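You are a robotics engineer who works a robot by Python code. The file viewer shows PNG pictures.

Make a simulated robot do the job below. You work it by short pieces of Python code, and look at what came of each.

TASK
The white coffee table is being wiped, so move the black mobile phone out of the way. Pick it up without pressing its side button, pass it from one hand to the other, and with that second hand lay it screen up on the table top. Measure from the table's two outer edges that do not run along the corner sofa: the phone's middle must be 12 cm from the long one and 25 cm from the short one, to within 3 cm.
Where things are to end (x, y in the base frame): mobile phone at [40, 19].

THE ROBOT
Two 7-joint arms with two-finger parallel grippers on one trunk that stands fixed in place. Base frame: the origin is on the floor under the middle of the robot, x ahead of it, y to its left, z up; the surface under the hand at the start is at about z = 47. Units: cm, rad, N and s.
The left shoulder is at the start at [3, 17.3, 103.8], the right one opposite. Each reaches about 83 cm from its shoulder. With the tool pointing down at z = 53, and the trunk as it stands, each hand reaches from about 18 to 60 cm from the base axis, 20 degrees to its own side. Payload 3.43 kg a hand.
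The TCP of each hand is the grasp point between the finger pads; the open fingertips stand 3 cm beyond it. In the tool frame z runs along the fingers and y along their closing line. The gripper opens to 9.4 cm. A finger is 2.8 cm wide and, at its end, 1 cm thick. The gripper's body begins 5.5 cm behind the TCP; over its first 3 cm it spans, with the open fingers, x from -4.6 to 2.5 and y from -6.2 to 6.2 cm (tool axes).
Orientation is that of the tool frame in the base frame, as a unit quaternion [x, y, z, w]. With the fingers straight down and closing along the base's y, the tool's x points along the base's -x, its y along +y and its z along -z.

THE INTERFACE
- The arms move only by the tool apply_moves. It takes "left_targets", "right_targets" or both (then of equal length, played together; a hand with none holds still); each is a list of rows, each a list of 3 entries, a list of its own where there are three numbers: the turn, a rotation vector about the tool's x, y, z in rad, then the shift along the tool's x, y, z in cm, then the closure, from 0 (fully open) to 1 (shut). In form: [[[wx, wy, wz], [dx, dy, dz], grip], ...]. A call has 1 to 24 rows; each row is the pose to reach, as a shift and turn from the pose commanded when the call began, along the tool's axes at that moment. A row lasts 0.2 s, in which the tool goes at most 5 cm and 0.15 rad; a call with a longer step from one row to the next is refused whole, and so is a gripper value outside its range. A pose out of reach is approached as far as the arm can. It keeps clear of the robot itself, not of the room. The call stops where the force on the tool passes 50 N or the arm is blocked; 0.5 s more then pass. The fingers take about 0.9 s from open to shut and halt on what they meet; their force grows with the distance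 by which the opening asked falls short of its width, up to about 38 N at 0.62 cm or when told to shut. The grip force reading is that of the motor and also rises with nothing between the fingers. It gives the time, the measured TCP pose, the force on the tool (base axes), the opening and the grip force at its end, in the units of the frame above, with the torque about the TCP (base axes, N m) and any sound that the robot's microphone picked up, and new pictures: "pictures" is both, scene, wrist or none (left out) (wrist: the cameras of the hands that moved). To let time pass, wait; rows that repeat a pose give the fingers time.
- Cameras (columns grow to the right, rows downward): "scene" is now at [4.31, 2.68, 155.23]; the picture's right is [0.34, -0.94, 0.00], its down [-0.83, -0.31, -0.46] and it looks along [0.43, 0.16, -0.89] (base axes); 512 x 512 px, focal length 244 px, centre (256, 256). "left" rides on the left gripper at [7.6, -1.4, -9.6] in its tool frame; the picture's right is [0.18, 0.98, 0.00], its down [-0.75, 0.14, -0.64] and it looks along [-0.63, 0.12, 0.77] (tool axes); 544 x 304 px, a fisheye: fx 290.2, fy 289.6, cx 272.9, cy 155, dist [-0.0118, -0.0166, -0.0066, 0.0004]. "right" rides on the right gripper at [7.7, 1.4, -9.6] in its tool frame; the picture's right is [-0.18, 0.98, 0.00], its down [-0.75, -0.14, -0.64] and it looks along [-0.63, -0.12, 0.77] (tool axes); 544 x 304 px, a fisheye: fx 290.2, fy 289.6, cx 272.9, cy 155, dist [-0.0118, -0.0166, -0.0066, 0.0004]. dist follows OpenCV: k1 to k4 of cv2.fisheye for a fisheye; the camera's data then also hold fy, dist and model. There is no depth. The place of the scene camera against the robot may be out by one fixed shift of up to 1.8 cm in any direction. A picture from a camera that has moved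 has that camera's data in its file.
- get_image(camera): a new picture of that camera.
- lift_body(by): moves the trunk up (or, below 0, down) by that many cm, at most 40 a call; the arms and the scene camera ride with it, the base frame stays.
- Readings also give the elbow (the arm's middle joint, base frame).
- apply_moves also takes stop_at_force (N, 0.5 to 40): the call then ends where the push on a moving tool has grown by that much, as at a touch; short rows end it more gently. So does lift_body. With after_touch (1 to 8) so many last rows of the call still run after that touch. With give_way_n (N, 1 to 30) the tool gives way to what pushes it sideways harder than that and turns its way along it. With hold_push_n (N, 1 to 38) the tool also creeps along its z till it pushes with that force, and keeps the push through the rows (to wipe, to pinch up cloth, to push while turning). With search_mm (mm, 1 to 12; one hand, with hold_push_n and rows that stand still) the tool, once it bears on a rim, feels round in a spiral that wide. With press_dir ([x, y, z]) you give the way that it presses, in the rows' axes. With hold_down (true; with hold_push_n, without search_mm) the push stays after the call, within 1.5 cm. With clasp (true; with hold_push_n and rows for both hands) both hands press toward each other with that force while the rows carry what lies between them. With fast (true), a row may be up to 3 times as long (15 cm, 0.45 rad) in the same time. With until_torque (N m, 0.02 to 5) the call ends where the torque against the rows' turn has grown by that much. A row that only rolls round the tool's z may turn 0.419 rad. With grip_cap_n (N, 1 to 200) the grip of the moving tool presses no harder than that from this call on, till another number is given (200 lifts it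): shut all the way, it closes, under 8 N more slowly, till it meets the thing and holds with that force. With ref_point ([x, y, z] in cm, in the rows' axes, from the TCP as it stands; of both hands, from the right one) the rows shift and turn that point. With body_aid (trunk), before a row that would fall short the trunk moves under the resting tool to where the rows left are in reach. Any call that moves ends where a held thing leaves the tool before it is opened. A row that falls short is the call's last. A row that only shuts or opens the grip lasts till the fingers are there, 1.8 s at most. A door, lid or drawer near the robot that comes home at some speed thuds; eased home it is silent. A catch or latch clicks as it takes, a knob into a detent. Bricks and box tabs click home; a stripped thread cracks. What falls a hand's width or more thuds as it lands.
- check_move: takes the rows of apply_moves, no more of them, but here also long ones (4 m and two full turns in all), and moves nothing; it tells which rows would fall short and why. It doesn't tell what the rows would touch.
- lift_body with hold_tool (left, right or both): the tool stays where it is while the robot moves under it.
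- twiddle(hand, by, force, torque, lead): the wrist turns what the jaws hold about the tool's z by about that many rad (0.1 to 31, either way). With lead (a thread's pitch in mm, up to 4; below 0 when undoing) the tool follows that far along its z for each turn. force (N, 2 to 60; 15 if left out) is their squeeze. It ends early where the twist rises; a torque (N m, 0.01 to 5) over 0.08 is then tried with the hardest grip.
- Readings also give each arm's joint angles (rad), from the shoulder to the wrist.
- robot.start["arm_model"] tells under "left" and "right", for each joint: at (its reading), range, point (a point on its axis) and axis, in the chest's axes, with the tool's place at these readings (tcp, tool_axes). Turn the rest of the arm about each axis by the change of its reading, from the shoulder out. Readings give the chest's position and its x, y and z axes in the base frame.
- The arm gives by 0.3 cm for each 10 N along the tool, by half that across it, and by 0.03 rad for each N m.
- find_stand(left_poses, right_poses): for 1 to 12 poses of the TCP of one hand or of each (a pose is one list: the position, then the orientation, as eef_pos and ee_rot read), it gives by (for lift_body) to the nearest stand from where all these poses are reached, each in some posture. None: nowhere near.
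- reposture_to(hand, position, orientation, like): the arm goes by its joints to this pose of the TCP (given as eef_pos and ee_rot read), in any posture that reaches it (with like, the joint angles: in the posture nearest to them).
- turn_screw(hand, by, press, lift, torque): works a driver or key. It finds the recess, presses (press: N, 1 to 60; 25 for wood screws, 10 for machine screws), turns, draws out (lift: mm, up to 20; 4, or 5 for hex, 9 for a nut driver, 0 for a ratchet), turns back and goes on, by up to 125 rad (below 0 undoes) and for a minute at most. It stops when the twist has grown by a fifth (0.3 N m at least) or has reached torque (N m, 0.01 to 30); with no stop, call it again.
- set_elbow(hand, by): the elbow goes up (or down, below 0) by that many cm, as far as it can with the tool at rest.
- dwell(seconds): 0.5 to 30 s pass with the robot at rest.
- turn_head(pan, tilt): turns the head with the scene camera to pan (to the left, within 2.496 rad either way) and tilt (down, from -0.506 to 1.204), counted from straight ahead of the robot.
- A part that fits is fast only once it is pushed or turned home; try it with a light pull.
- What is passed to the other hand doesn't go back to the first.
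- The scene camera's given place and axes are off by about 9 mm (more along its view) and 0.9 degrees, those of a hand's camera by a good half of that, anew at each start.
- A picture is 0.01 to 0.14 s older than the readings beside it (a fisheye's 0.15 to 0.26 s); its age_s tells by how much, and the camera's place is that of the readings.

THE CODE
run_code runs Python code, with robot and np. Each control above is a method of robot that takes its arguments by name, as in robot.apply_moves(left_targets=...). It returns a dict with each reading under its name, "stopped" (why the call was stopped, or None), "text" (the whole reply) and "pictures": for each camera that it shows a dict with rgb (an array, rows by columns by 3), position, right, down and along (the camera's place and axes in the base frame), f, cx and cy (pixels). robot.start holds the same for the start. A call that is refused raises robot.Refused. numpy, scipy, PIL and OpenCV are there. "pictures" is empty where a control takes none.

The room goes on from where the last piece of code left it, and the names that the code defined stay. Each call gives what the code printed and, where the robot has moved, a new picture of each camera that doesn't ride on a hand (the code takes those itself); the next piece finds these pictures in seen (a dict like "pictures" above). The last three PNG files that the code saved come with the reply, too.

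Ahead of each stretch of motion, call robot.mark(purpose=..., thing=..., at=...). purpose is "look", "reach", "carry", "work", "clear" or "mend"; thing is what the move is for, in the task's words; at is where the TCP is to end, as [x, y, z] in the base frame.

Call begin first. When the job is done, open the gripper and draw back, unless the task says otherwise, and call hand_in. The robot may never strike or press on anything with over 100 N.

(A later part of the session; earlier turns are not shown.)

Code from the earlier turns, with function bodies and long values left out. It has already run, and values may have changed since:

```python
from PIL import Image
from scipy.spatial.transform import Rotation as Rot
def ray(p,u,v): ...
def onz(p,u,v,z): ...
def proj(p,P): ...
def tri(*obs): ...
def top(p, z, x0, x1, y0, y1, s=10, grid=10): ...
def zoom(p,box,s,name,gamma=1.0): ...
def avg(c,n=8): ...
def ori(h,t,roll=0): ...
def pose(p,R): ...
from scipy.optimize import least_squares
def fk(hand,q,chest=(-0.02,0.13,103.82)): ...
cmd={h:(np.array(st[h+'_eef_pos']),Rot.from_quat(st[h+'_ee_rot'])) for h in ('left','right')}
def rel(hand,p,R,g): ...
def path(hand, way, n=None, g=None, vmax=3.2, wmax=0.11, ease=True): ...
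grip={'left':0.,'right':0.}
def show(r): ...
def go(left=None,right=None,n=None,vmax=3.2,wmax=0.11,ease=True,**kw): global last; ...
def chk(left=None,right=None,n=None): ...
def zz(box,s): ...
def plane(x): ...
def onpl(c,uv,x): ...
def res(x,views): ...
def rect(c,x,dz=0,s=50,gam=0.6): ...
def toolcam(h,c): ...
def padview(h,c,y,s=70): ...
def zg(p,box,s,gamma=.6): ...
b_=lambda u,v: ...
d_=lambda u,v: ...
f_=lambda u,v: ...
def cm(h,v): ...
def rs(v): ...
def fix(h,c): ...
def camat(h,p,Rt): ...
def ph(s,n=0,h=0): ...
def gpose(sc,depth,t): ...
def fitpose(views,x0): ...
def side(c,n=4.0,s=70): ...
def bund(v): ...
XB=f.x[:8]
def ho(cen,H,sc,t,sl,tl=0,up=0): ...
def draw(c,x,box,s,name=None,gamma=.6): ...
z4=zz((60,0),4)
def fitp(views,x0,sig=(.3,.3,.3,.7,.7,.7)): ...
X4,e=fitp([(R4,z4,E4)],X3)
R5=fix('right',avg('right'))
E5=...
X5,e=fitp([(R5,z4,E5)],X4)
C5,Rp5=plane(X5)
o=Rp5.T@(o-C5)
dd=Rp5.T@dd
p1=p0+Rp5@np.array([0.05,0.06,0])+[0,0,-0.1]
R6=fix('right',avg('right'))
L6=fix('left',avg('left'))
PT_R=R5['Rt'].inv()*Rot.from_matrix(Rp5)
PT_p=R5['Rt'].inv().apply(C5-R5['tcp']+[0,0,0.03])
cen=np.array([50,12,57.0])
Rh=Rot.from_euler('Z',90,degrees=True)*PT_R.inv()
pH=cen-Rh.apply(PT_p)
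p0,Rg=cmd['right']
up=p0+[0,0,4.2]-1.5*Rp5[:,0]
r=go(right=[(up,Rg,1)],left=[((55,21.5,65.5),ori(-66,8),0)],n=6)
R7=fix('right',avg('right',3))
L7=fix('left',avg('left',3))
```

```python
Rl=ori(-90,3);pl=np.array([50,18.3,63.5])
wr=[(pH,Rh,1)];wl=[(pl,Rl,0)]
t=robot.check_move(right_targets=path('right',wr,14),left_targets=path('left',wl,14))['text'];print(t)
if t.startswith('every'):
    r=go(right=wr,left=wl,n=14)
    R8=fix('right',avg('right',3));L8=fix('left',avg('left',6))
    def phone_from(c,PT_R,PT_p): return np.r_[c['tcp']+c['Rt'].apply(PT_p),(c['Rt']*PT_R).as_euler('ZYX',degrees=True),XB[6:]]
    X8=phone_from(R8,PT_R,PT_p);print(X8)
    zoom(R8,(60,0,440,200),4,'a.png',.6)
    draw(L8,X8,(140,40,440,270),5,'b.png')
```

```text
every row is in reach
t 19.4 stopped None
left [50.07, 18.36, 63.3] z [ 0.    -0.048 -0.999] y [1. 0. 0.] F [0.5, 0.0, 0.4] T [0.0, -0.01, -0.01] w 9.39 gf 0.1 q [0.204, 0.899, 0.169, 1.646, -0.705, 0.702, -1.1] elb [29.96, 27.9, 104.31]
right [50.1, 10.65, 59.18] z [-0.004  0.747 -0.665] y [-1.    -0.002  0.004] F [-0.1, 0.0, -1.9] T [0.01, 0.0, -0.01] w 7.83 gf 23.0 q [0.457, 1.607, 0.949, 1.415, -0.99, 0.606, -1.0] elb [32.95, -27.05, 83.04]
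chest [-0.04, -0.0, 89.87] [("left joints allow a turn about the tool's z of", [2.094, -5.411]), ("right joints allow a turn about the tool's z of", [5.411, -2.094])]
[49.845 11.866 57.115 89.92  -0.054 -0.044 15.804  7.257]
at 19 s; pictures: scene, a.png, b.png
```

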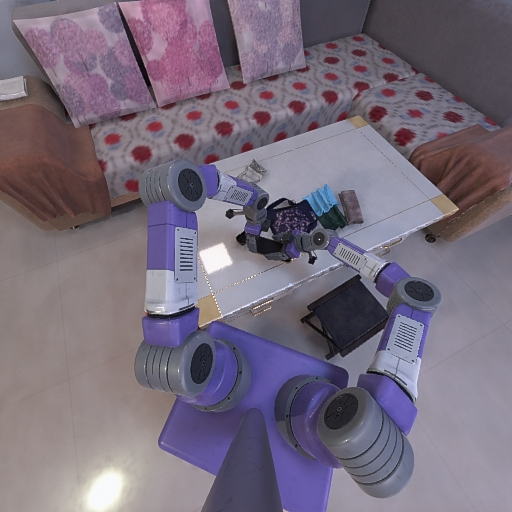

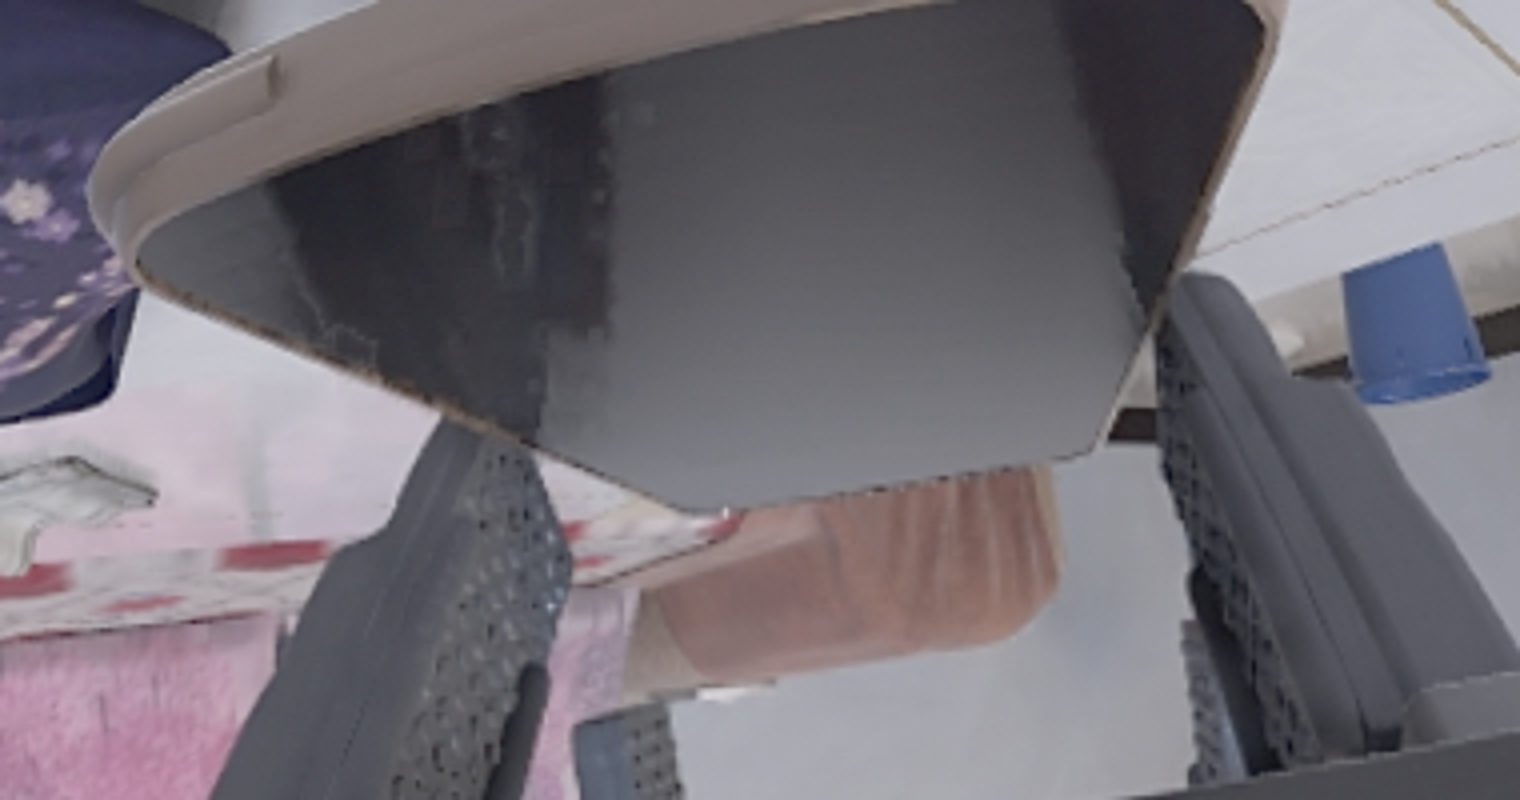

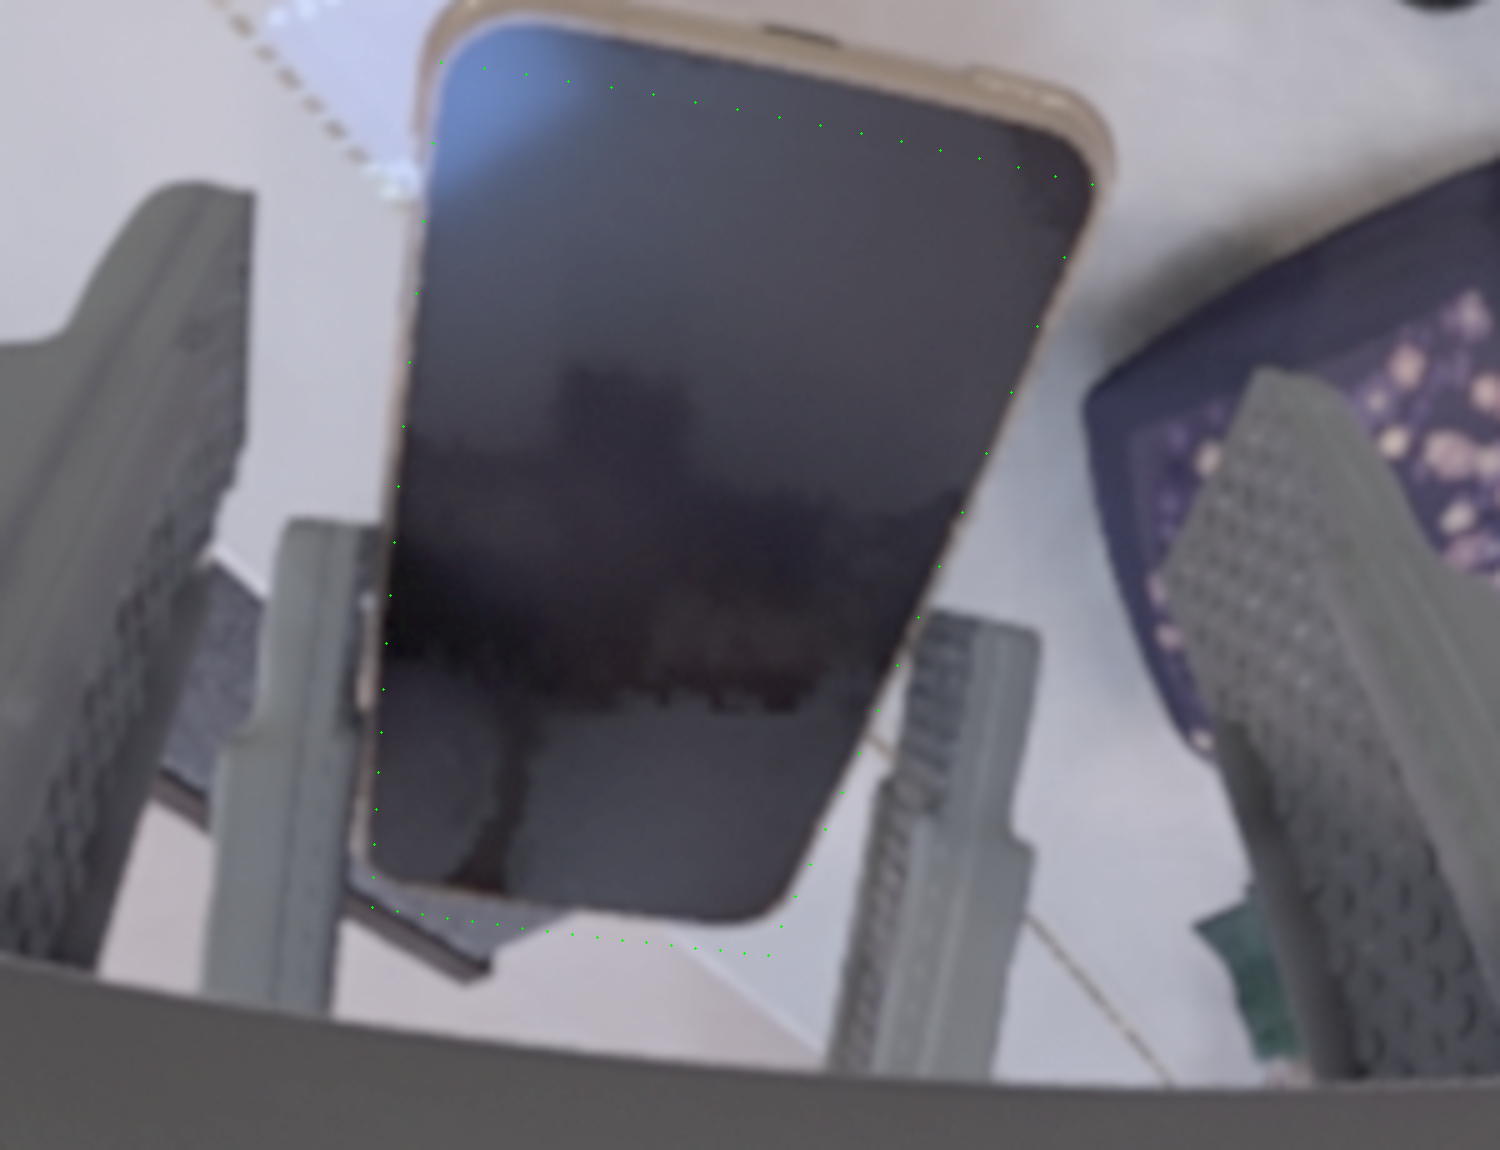

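```python
z8=zz((140,40),5)
E8={'bot':[(600,33),(800,71),(1000,117)],'R':[(437,120),(414,330),(391,560),(372,830)],'Lf':[(1078,240),(990,445),(905,640),(810,850)],'top':[(450,892),(600,911),(700,922)]}
XL8,e=fitp([(L8,z8,E8)],X8,sig=(1,1,1,3,3,3));print(XL8,e)
f=least_squares(lambda v:res(np.r_[v,XB[7]],[(L8,z8,E8)]),XL8[:7]);print(f.x,np.abs(f.fun).max())
C8,Rp8=plane(XL8)
print('left tcp',L8['tcp'],cmd['left'][0]);print(Rp8.T@L8['Rt'].as_matrix())
for sx in (-1,1):
    for sy in (-1,1): print(sx,sy,Rp8.T@(L8['tcp']+L8['Rt'].apply([1.38*sx,4.8*sy,3])-C8))
# left fingertips seen by the right camera
Cr,Rr=plane(X8)
for sx in (-1,1):
    for sy in (-1,1):
        P=L8['tcp']+L8['Rt'].apply([1.38*sx,4.8*sy,3]);P2_=Cr+Rr@(Rp8.T@(P-C8))
        print(sx,sy,((proj(R8,P)[0]+.5-(60,0))*4).round(),((proj(R8,P2_)[0]+.5-(60,0))*4).round())
for sx in (-1,1):
    for sy in (-1,1):
        P=R8['tcp']+R8['Rt'].apply([1.38*sx,4.0*sy,3]);P2_=C8+Rp8@(Rr.T@(P-Cr))
        print('r',sx,sy,Rr.T@(P-Cr),((proj(L8,P)[0]+.5-(140,40))*5).round(),((proj(L8,P2_)[0]+.5-(140,40))*5).round())
```

```text
[49.836 12.482 57.085 89.458 -0.992  0.317 15.804  7.257] 0.6155386026492948
[49.835 12.494 57.093 89.444 -0.926  0.353 15.777] 0.015840705147082357
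left tcp [49.816 18.419 63.292] [50.  18.3 63.5]
[[ 0.998  0.007 -0.066]
 [ 0.007 -1.    -0.005]
 [-0.066  0.005 -0.998]]
-1 -1 [4.434 4.884 3.176]
-1 1 [ 4.502 -4.716  3.224]
1 -1 [7.188 4.902 2.994]
1 1 [ 7.256 -4.697  3.042]
-1 -1 [1210.  613.] [1220.  606.]
-1 1 [621. 702.] [613. 703.]
1 -1 [1182.  610.] [1190.  602.]
1 1 [666. 689.] [661. 686.]
r -1 -1 [ 2.029 -4.085  1.243] [986. 633.] [1001.  601.]
r -1 1 [2.    3.914 1.308] [359. 549.] [362. 512.]
r 1 -1 [ 0.189 -4.075 -0.814] [924. 621.] [935. 589.]
r 1 1 [ 0.16   3.924 -0.749] [378. 547.] [379. 512.]
at 19 s; pictures: none, as the robot has not moved
```

```python
Rl=ori(-90.3,0)
tgt=C8+Rp8@np.array([4.55,0.03,-0.78])-Rl.apply([0,0,3])+(cmd['left'][0]-L8['tcp']);print(tgt)
robot.mark(purpose='reach',thing='black mobile phone',at=[float(v) for v in tgt.round(1)])
r=go(left=[(tgt+[0,0.25,1.6],Rl,0),(tgt,Rl,0)],n=8,stop_at_force=4)
R9=fix('right',avg('right',3));L9=fix('left',avg('left',6))
zoom(R9,(60,0,440,200),4,'a.png',.6)
draw(L9,XL8,(120,40,450,280),4,'b.png');print(L9['tcp'])
```

```text
[50.028 16.926 59.592]
t 21.5 stopped None
left [50.1, 16.85, 59.45] z [-0.003 -0.006 -1.   ] y [ 1.    -0.006 -0.003] F [0.6, -0.3, 1.4] T [-0.01, 0.03, -0.03] w 9.39 gf 0.0 q [0.14, 1.002, 0.105, 1.609, -0.761, 0.653, -1.019] elb [31.77, 25.62, 102.07]
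right [50.13, 10.66, 59.18] z [-0.004  0.747 -0.665] y [-1.    -0.002  0.004] F [0.2, 0.0, -2.0] T [-0.01, -0.01, 0.0] w 7.83 gf 23.3 q [0.457, 1.607, 0.949, 1.415, -0.99, 0.606, -0.998] elb [32.95, -27.05, 83.04]
chest [-0.04, -0.0, 89.87] [("left joints allow a turn about the tool's z of", [2.269, -5.411])]
[50.067 16.945 59.46 ]
at 22 s; pictures: scene, a.png, b.png
```

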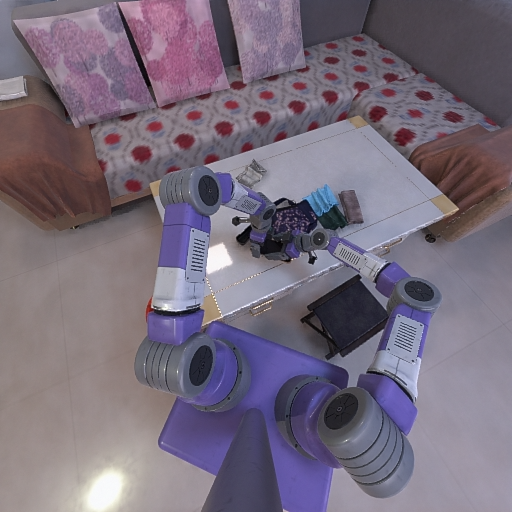

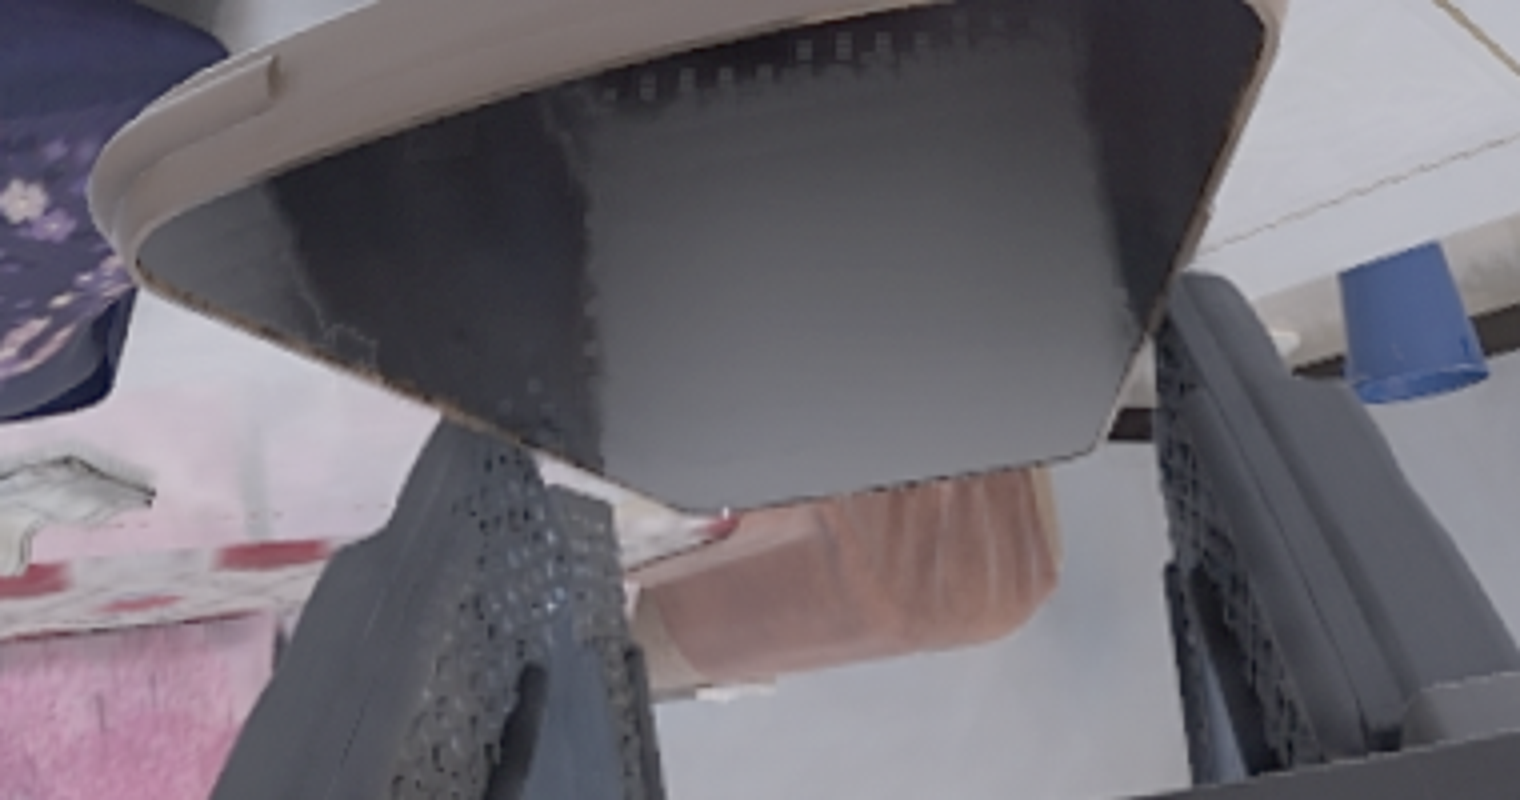

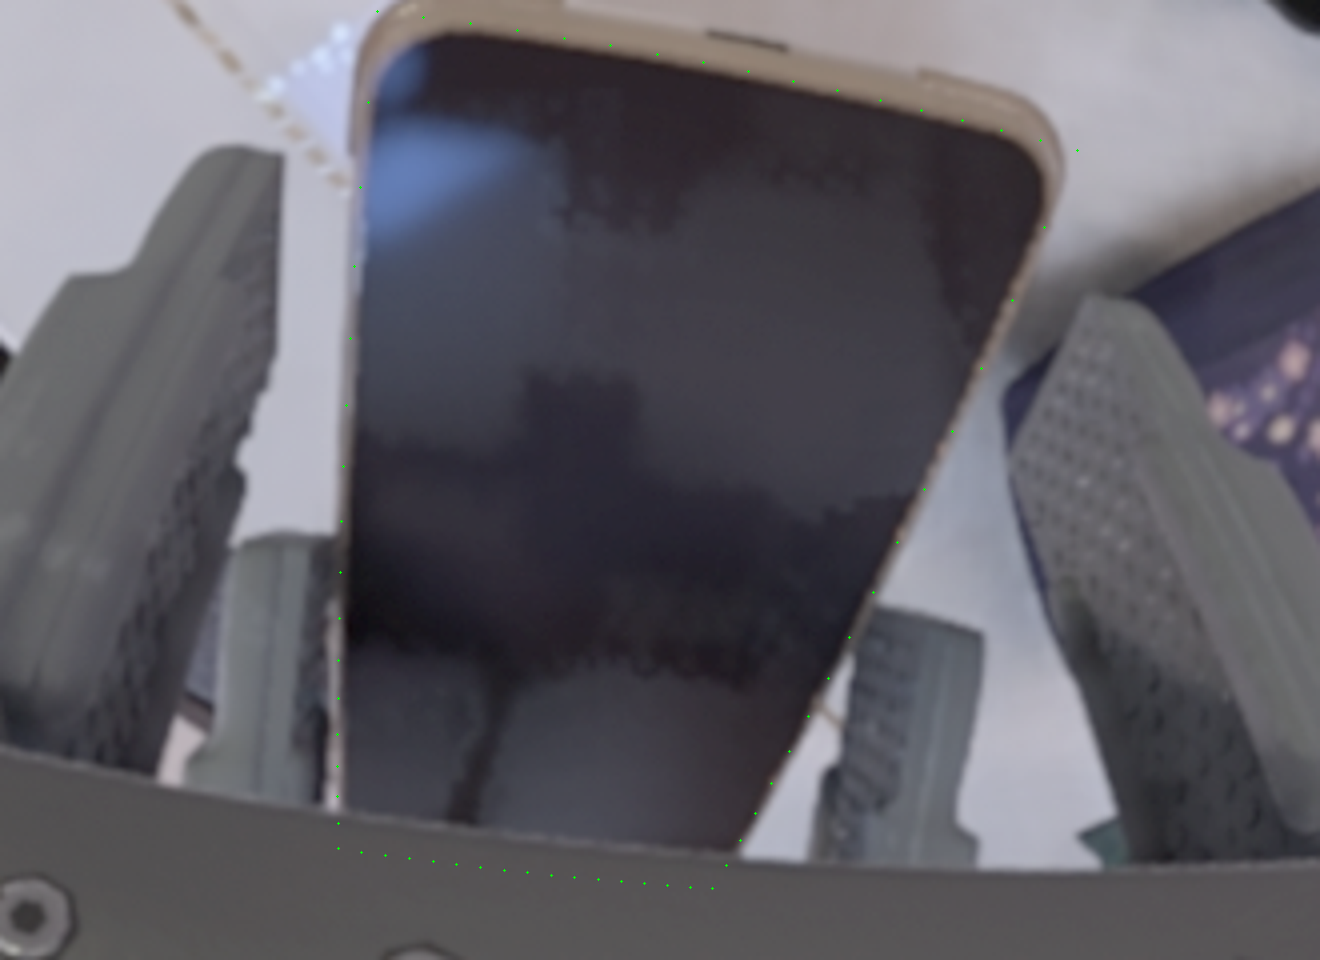

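```python
z9=zz((120,40),4)
E9={'bot':[(520,37),(720,72),(950,128)],'R':[(372,130),(359,330),(349,560),(343,790)],'Lf':[(1030,240),(950,420),(850,620),(745,830)]}
XL9,e=fitp([(L9,z9,E9)],XL8,sig=(1,1,1,.5,.5,.5));print(XL9,e)
C9,Rp9=plane(XL9);print(Rp9.T@L9['Rt'].as_matrix())
for sx in (-1,1):
    for sy in (-1,1): print(sx,sy,Rp9.T@(L9['tcp']+L9['Rt'].apply([1.38*sx,4.8*sy,3])-C9))
E9r={'top':[(240,189),(400,133),(620,68),(860,14)],'R':[(1251,85),(1214,165),(1164,285),(1107,420)],'Lf':[(200,299),(350,367),(520,441),(660,501)],'bot':[(780,503),(900,484),(1060,458)]}
XR9,e=fitp([(R9,z4,E9r)],phone_from(R9,PT_R,PT_p));print(XR9,e)
Cr,Rr=plane(XR9)
for uv,s in [((556,484),3.3),((612,502),6.05)]:
    o,dd=ray(R9,*z4(*uv));o=Rr.T@(o-Cr);dd=Rr.T@dd;print(o+dd*((s-o[0])/dd[0]))
for sy in (-1,1): print('right corner',Rr.T@(R9['tcp']+R9['Rt'].apply([1.4,4*sy,3])-Cr))
```

```text
[49.899 12.296 56.828 89.636 -0.816  0.289 15.804  7.257] 0.9380192955500632
[[ 1.    -0.002 -0.02 ]
 [-0.002 -1.    -0.003]
 [-0.02   0.003 -1.   ]]
-1 -1 [ 3.256  4.668 -0.419]
-1 1 [ 3.241 -4.931 -0.393]
1 -1 [ 6.015  4.664 -0.473]
1 1 [ 6.001 -4.936 -0.448]
[49.881 11.796 57.154 89.854 -0.063  0.052 15.804  7.257] 1.201342569760424
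[ 3.3   -4.695 -0.199]
[ 6.05  -4.723 -0.264]
right corner [ 0.256 -4.063 -0.859]
right corner [ 0.225  3.936 -0.81 ]
at 22 s; pictures: none, as the robot has not moved
```

```python
p0,Rl=cmd['left'];p1=p0+[-0.04,-0.05,-0.47]
r=robot.apply_moves(left_targets=[rel('left',p0*.4+p1*.6,Rl,0),rel('left',p1,Rl,0.06),rel('left',p1,Rl,1)],grip_cap_n=32);show(r)
cmd['left']=(p1,Rl);grip['left']=1
R10=fix('right',avg('right',3));L10=fix('left',avg('left',3))
zoom(R10,(60,0,440,200),4,'a.png',.6)
zoom(L10,(120,40,450,280),4,'b.png',.6)
```

```text
t 23.1 stopped None
left [50.02, 16.88, 58.83] z [ 0.003 -0.    -1.   ] y [ 1.    -0.003  0.003] F [-0.1, 0.2, -0.6] T [0.05, -0.02, -0.03] w 7.86 gf 29.9 q [0.133, 1.012, 0.093, 1.609, -0.771, 0.637, -1.005] elb [31.8, 25.54, 102.0]
right [50.1, 10.67, 59.18] z [-0.007  0.749 -0.662] y [-1.    -0.004  0.006] F [-0.5, 0.2, -2.3] T [-0.03, 0.04, 0.07] w 7.83 gf 22.1 q [0.457, 1.609, 0.949, 1.414, -0.988, 0.607, -1.002] elb [32.95, -27.05, 83.04]
chest [-0.04, -0.0, 89.87] [("left joints allow a turn about the tool's z of", [2.269, -5.411])]
at 23 s; pictures: scene, a.png, b.png
```

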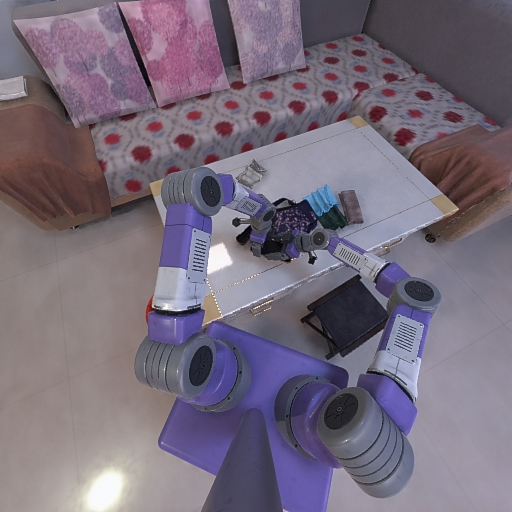

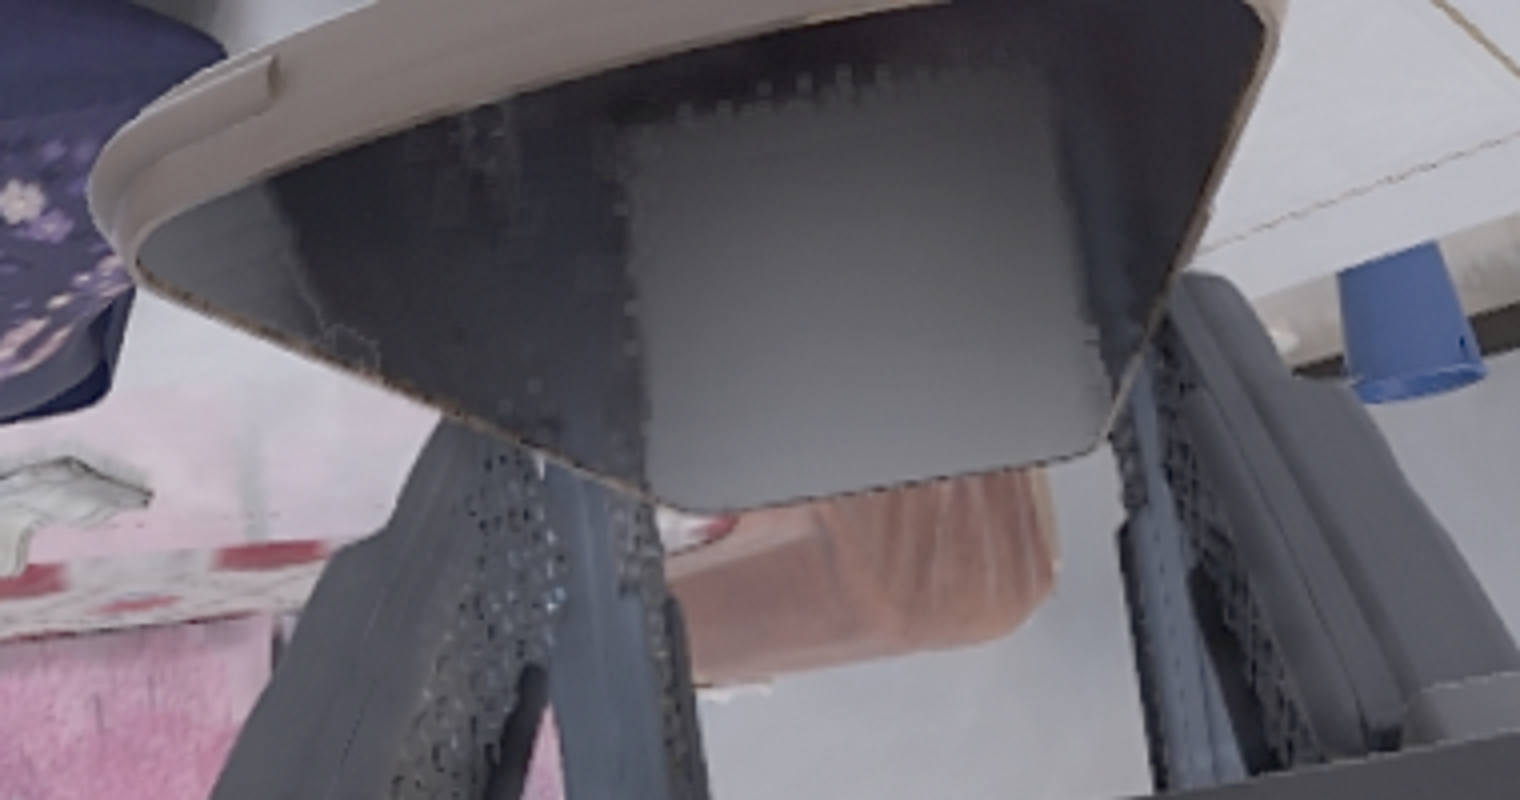

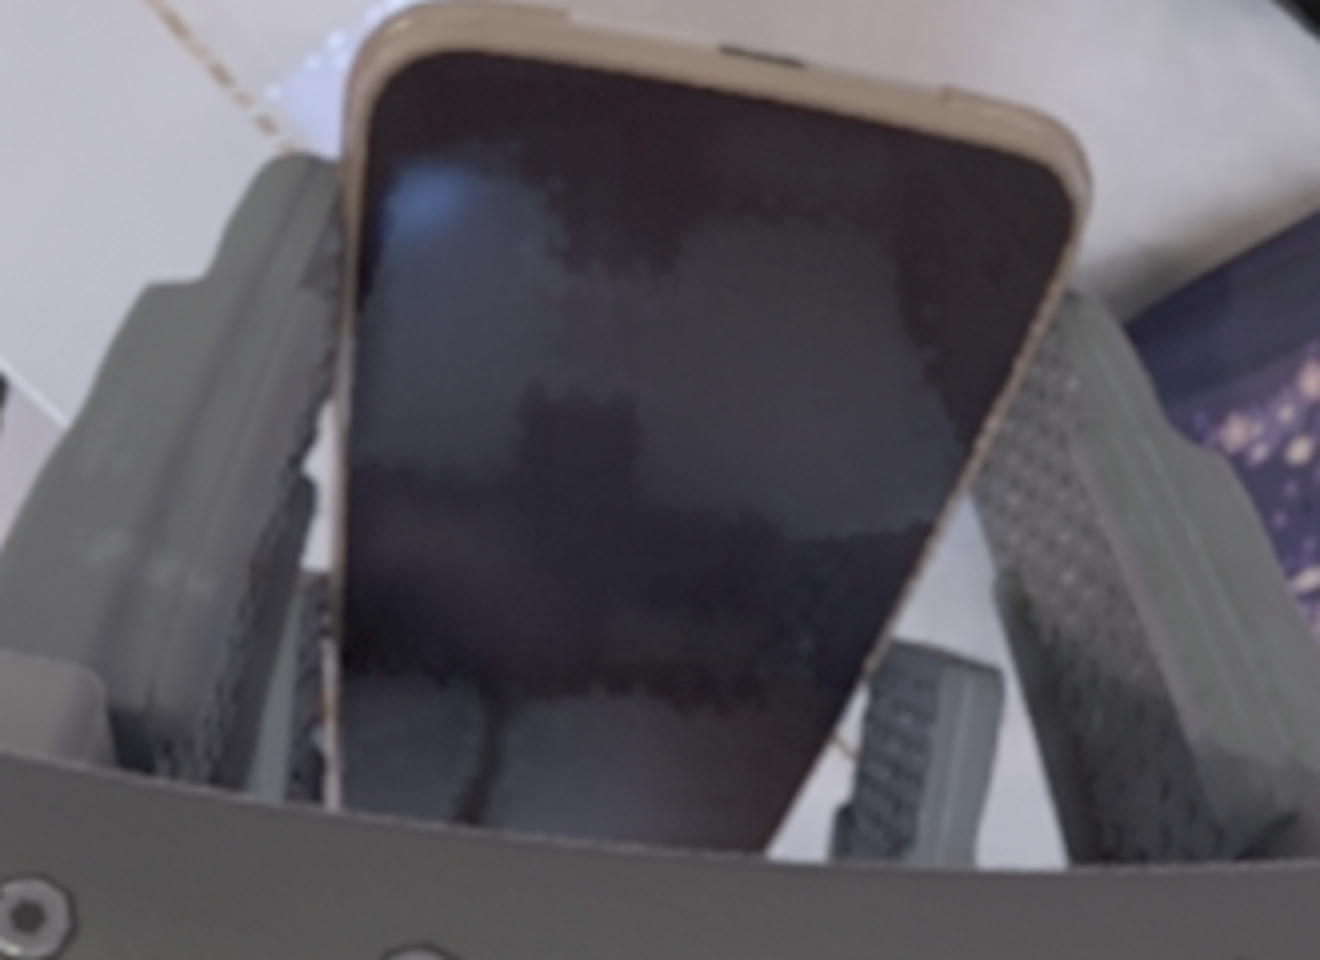

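```python
p0,Rr_=cmd['right']
w1=p0+Rr_.apply([0,0,-3.5])+[0,0,0.3];w2=np.array([49.5,-3.0,69.0])
robot.mark(purpose='clear',thing='black mobile phone',at=[49.5,-3.0,69.0])
grip['right']=0
rows=[rel('right',p0,Rr_,0)]+path('right',[(w1,Rr_,0),(w2,Rr_,0)],9)
t=robot.check_move(right_targets=rows)['text'];print(t)
if t.startswith('every'):
    r=robot.apply_moves(right_targets=rows);show(r);cmd['right']=(w2,Rr_)
    R11=fix('right',avg('right',3));L11=fix('left',avg('left',3))
    zoom(R11,(0,0,544,304),2,'a.png',.7)
    zoom(L11,(120,40,450,280),4,'b.png',.6)
```

```text
every row is in reach
t 26.0 stopped None
left [50.06, 16.83, 58.9] z [ 0.001  0.004 -1.   ] y [ 1.    -0.006  0.001] F [-0.5, -0.3, -0.4] T [0.12, 0.02, 0.0] w 7.85 gf 30.2 q [0.129, 1.016, 0.089, 1.607, -0.773, 0.637, -1.002] elb [31.81, 25.58, 102.08]
right [49.36, -3.06, 68.9] z [-0.006  0.746 -0.666] y [-1.    -0.004  0.005] F [0.0, 0.9, 0.0] T [-0.02, 0.01, 0.0] w 9.34 gf 0.0 q [0.775, 1.332, 1.114, 1.662, -0.857, 0.812, -1.084] elb [27.86, -38.05, 88.67]
chest [-0.04, 0.01, 89.92] [("right joints allow a turn about the tool's z of", [5.411, -2.094])]
at 26 s; pictures: scene, a.png, b.png
```

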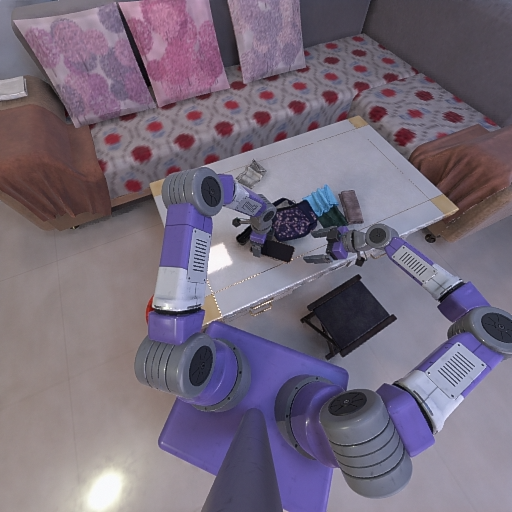

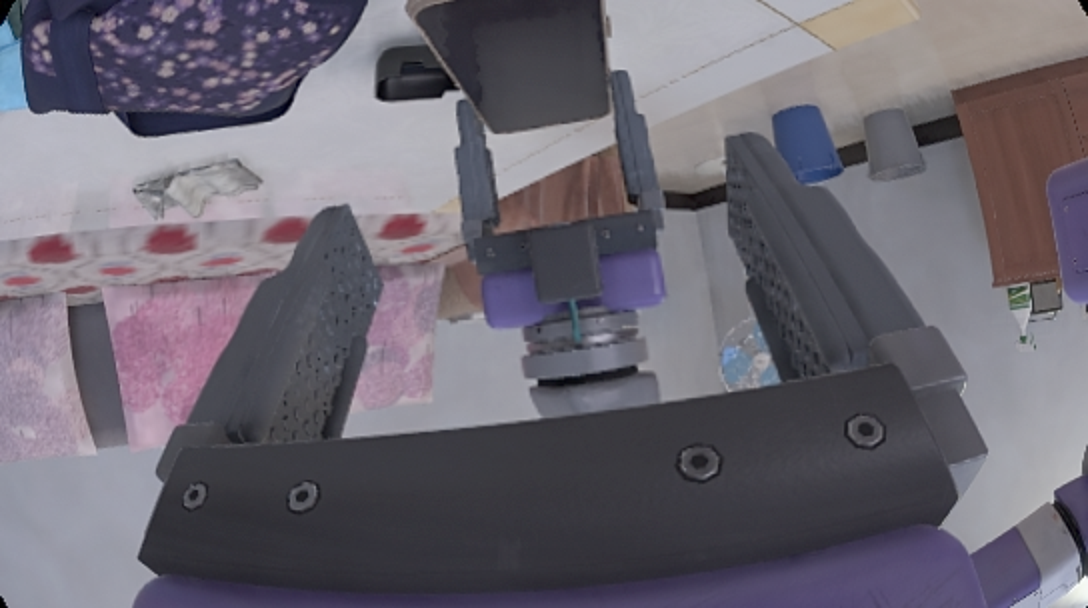

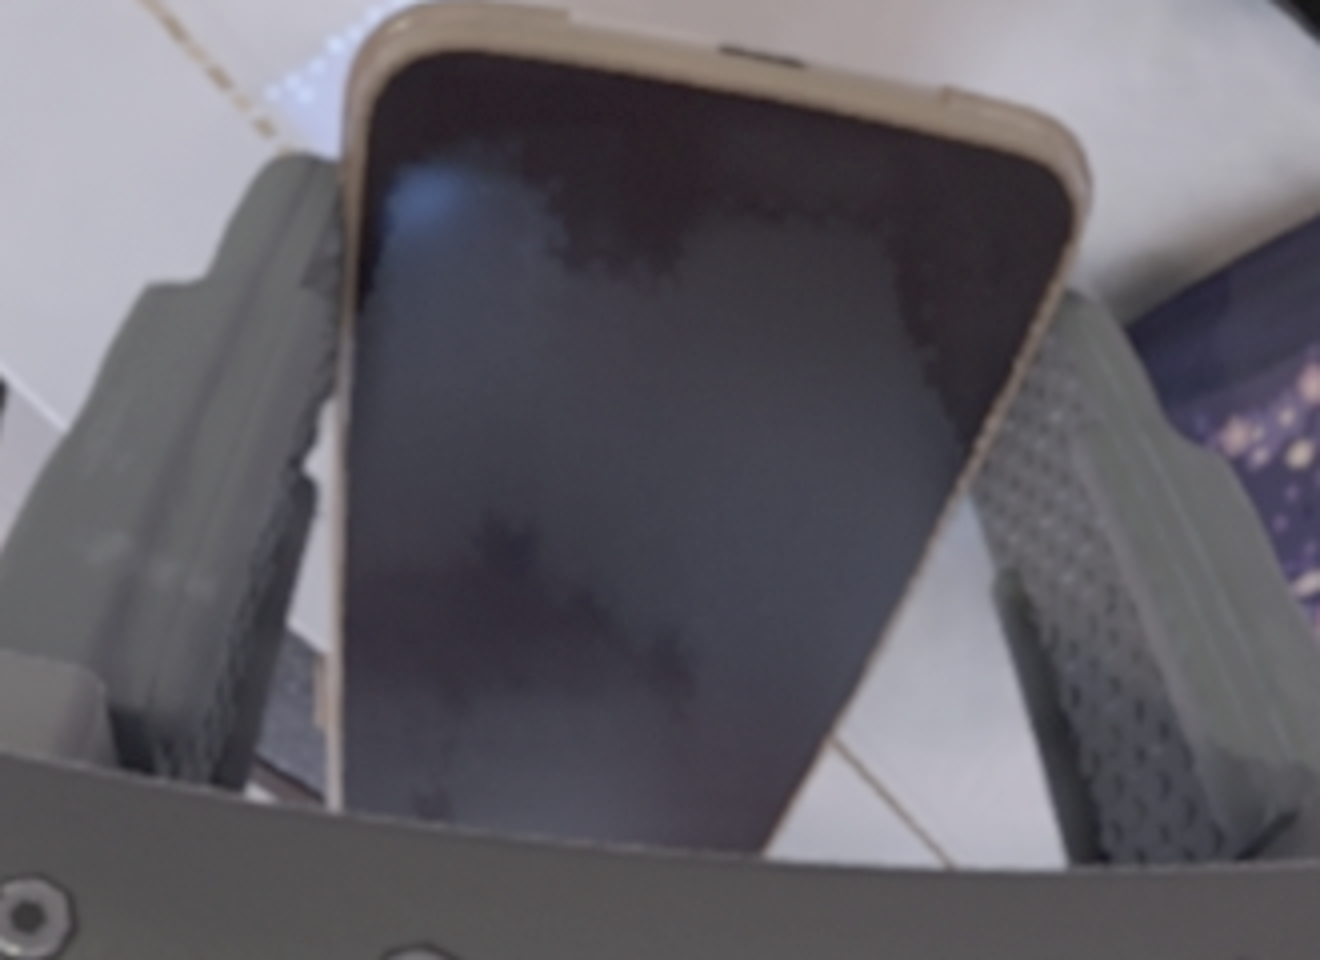

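```python
Rl=ori(-45,0);goal=np.array([40.25,18.9])
pp=np.r_[goal+4.6*np.array([-.7071,.7071]),51.4]
robot.mark(purpose='carry',thing='black mobile phone',at=[float(pp[0]),float(pp[1]),50.1])
p0=cmd['left'][0];mid=p0*.35+pp*.65;mid[2]=55.3
wl=[(mid,ori(-60,0),1),(pp,Rl,1)]
t=robot.check_move(left_targets=path('left',wl,12))['text'];print(t)
if t.startswith('every'):
    r=go(left=wl,n=12)
    L12=fix('left',avg('left',4));S12=avg('scene',4)
    zoom(L12,(0,0,544,304),2,'a.png',.8)
    Image.fromarray(np.hstack([top(L12,47,10,70,-10,60,10),top(S12,47,10,70,-10,60,10)])).save('b.png')
```

```text
every row is in reach
t 28.9 stopped None
left [37.03, 22.11, 51.29] z [-0.     0.004 -1.   ] y [0.706 0.708 0.003] F [-0.6, 0.4, -0.1] T [0.07, 0.05, 0.0] w 7.85 gf 29.6 q [-0.044, 1.079, -0.387, 2.03, -0.651, 0.019, -0.272] elb [33.1, 21.42, 101.43]
right [49.36, -3.08, 68.92] z [-0.008  0.746 -0.666] y [-1.    -0.005  0.007] F [0.8, -0.4, 0.0] T [0.0, -0.01, -0.01] w 9.34 gf 0.2 q [0.775, 1.332, 1.114, 1.66, -0.857, 0.813, -1.084] elb [27.86, -38.05, 88.67]
chest [-0.04, -0.0, 89.92] [("left joints allow a turn about the tool's z of", [4.887, -5.236])]
at 29 s; pictures: scene, a.png, b.png
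```

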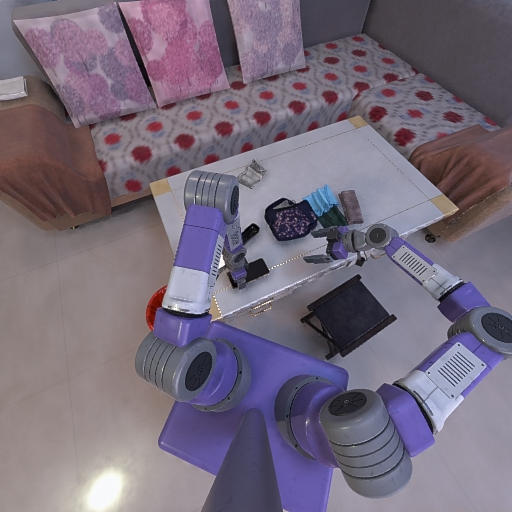

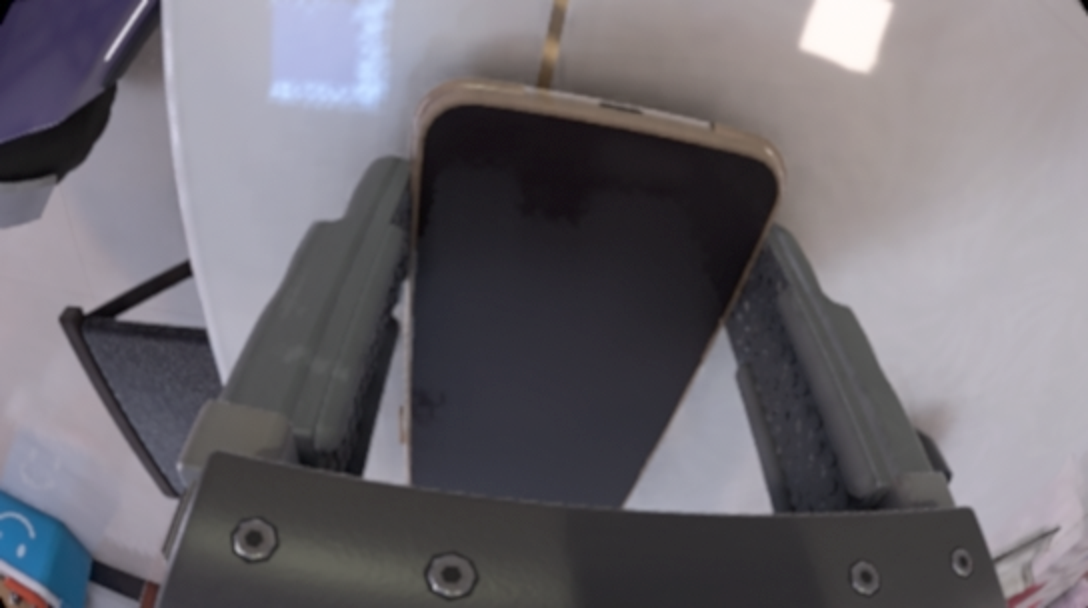

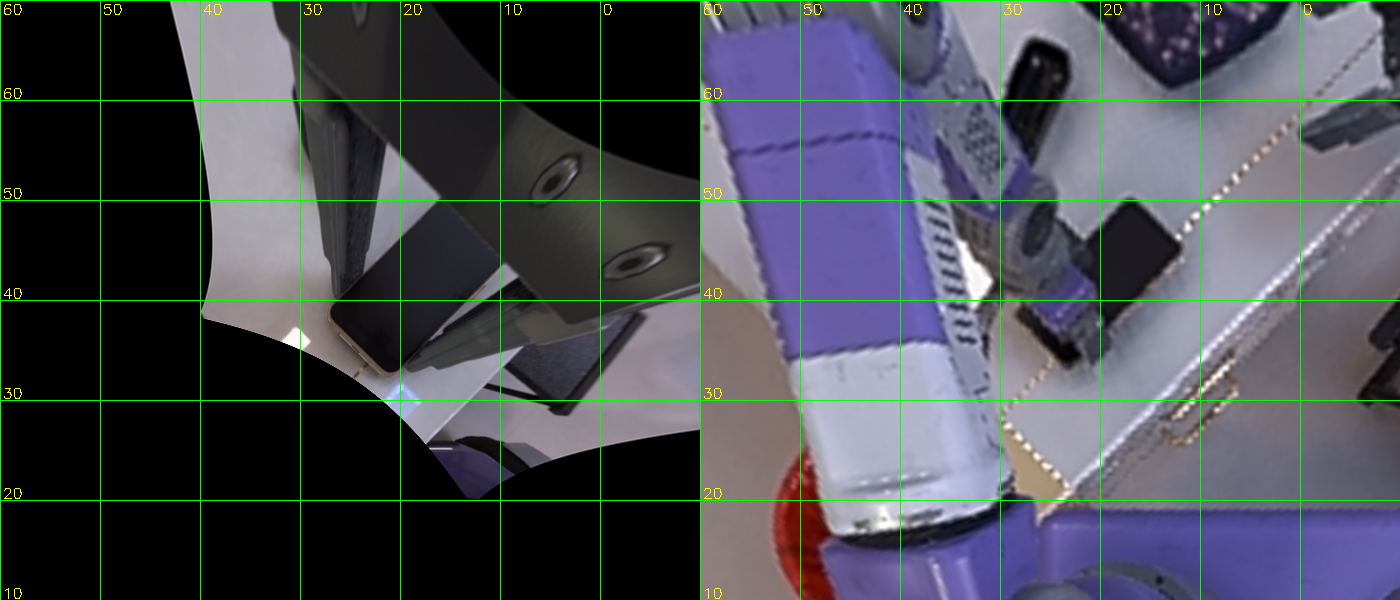

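```python
p0,Rl=cmd['left']
dz=np.cumsum([.3,.3,.25,.2,.15,.12,.1,.1,.1,.1,.1,.1,.1,.1])
r=robot.apply_moves(left_targets=[rel('left',p0+[0.1*min(1,d),0.1*min(1,d),-d],Rl,1) for d in dz],stop_at_force=3.5);show(r);print(r['text'][:300])
L13=fix('left',avg('left',4));R13=fix('right',avg('right',4))
zoom(L13,(120,0,450,280),4,'b.png',.7)
zoom(R13,(0,0,544,304),2,'a.png',.8)
```

```text
t 31.0 stopped stopped in row 8 (left hand): the force on the tool changed by as much as was asked; the commanded pose now lies on the row's line, as far along as the tool got
left [37.18, 22.26, 50.0] z [ 0.006 -0.    -1.   ] y [0.707 0.707 0.004] F [-0.5, 0.0, 0.9] T [-0.09, -0.19, 0.03] w 7.85 gf 30.4 q [-0.021, 1.112, -0.382, 2.0, -0.654, 0.002, -0.278] elb [33.77, 21.71, 100.28]
right [49.35, -3.09, 68.92] z [-0.005  0.748 -0.664] y [-1.    -0.002  0.005] F [-0.3, -0.4, -0.3] T [0.0, -0.03, -0.01] w 9.34 gf 0.1 q [0.775, 1.332, 1.114, 1.66, -0.857, 0.813, -1.084] elb [27.86, -38.05, 88.67]
chest [-0.06, -0.0, 89.92] [("left joints allow a turn about the tool's z of", [4.887, -6.283]), ('stopped in row 8 (left hand)', "the force on the tool changed by as much as was asked; the commanded pose now lies on the row's line, as far along as the tool got")]
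t: 31.0
left_eef_pos: [37.18, 22.26, 50.0]
left_ee_rot: [0.383, 0.924, 0.001, 0.003]
left_contact_force: [-0.5, 0.0, 0.9]
left_torque: [-0.09, -0.19, 0.03]
left_width: 7.85
left_grip_force: 30.4
left_joint angles: [-0.021, 1.112, -0.382, 2.0, -0.654, 0.002, -0.278]
left_elbow: [33.77, 21.71, 100.28]
at 31 s; pictures: scene, b.png, a.png
```

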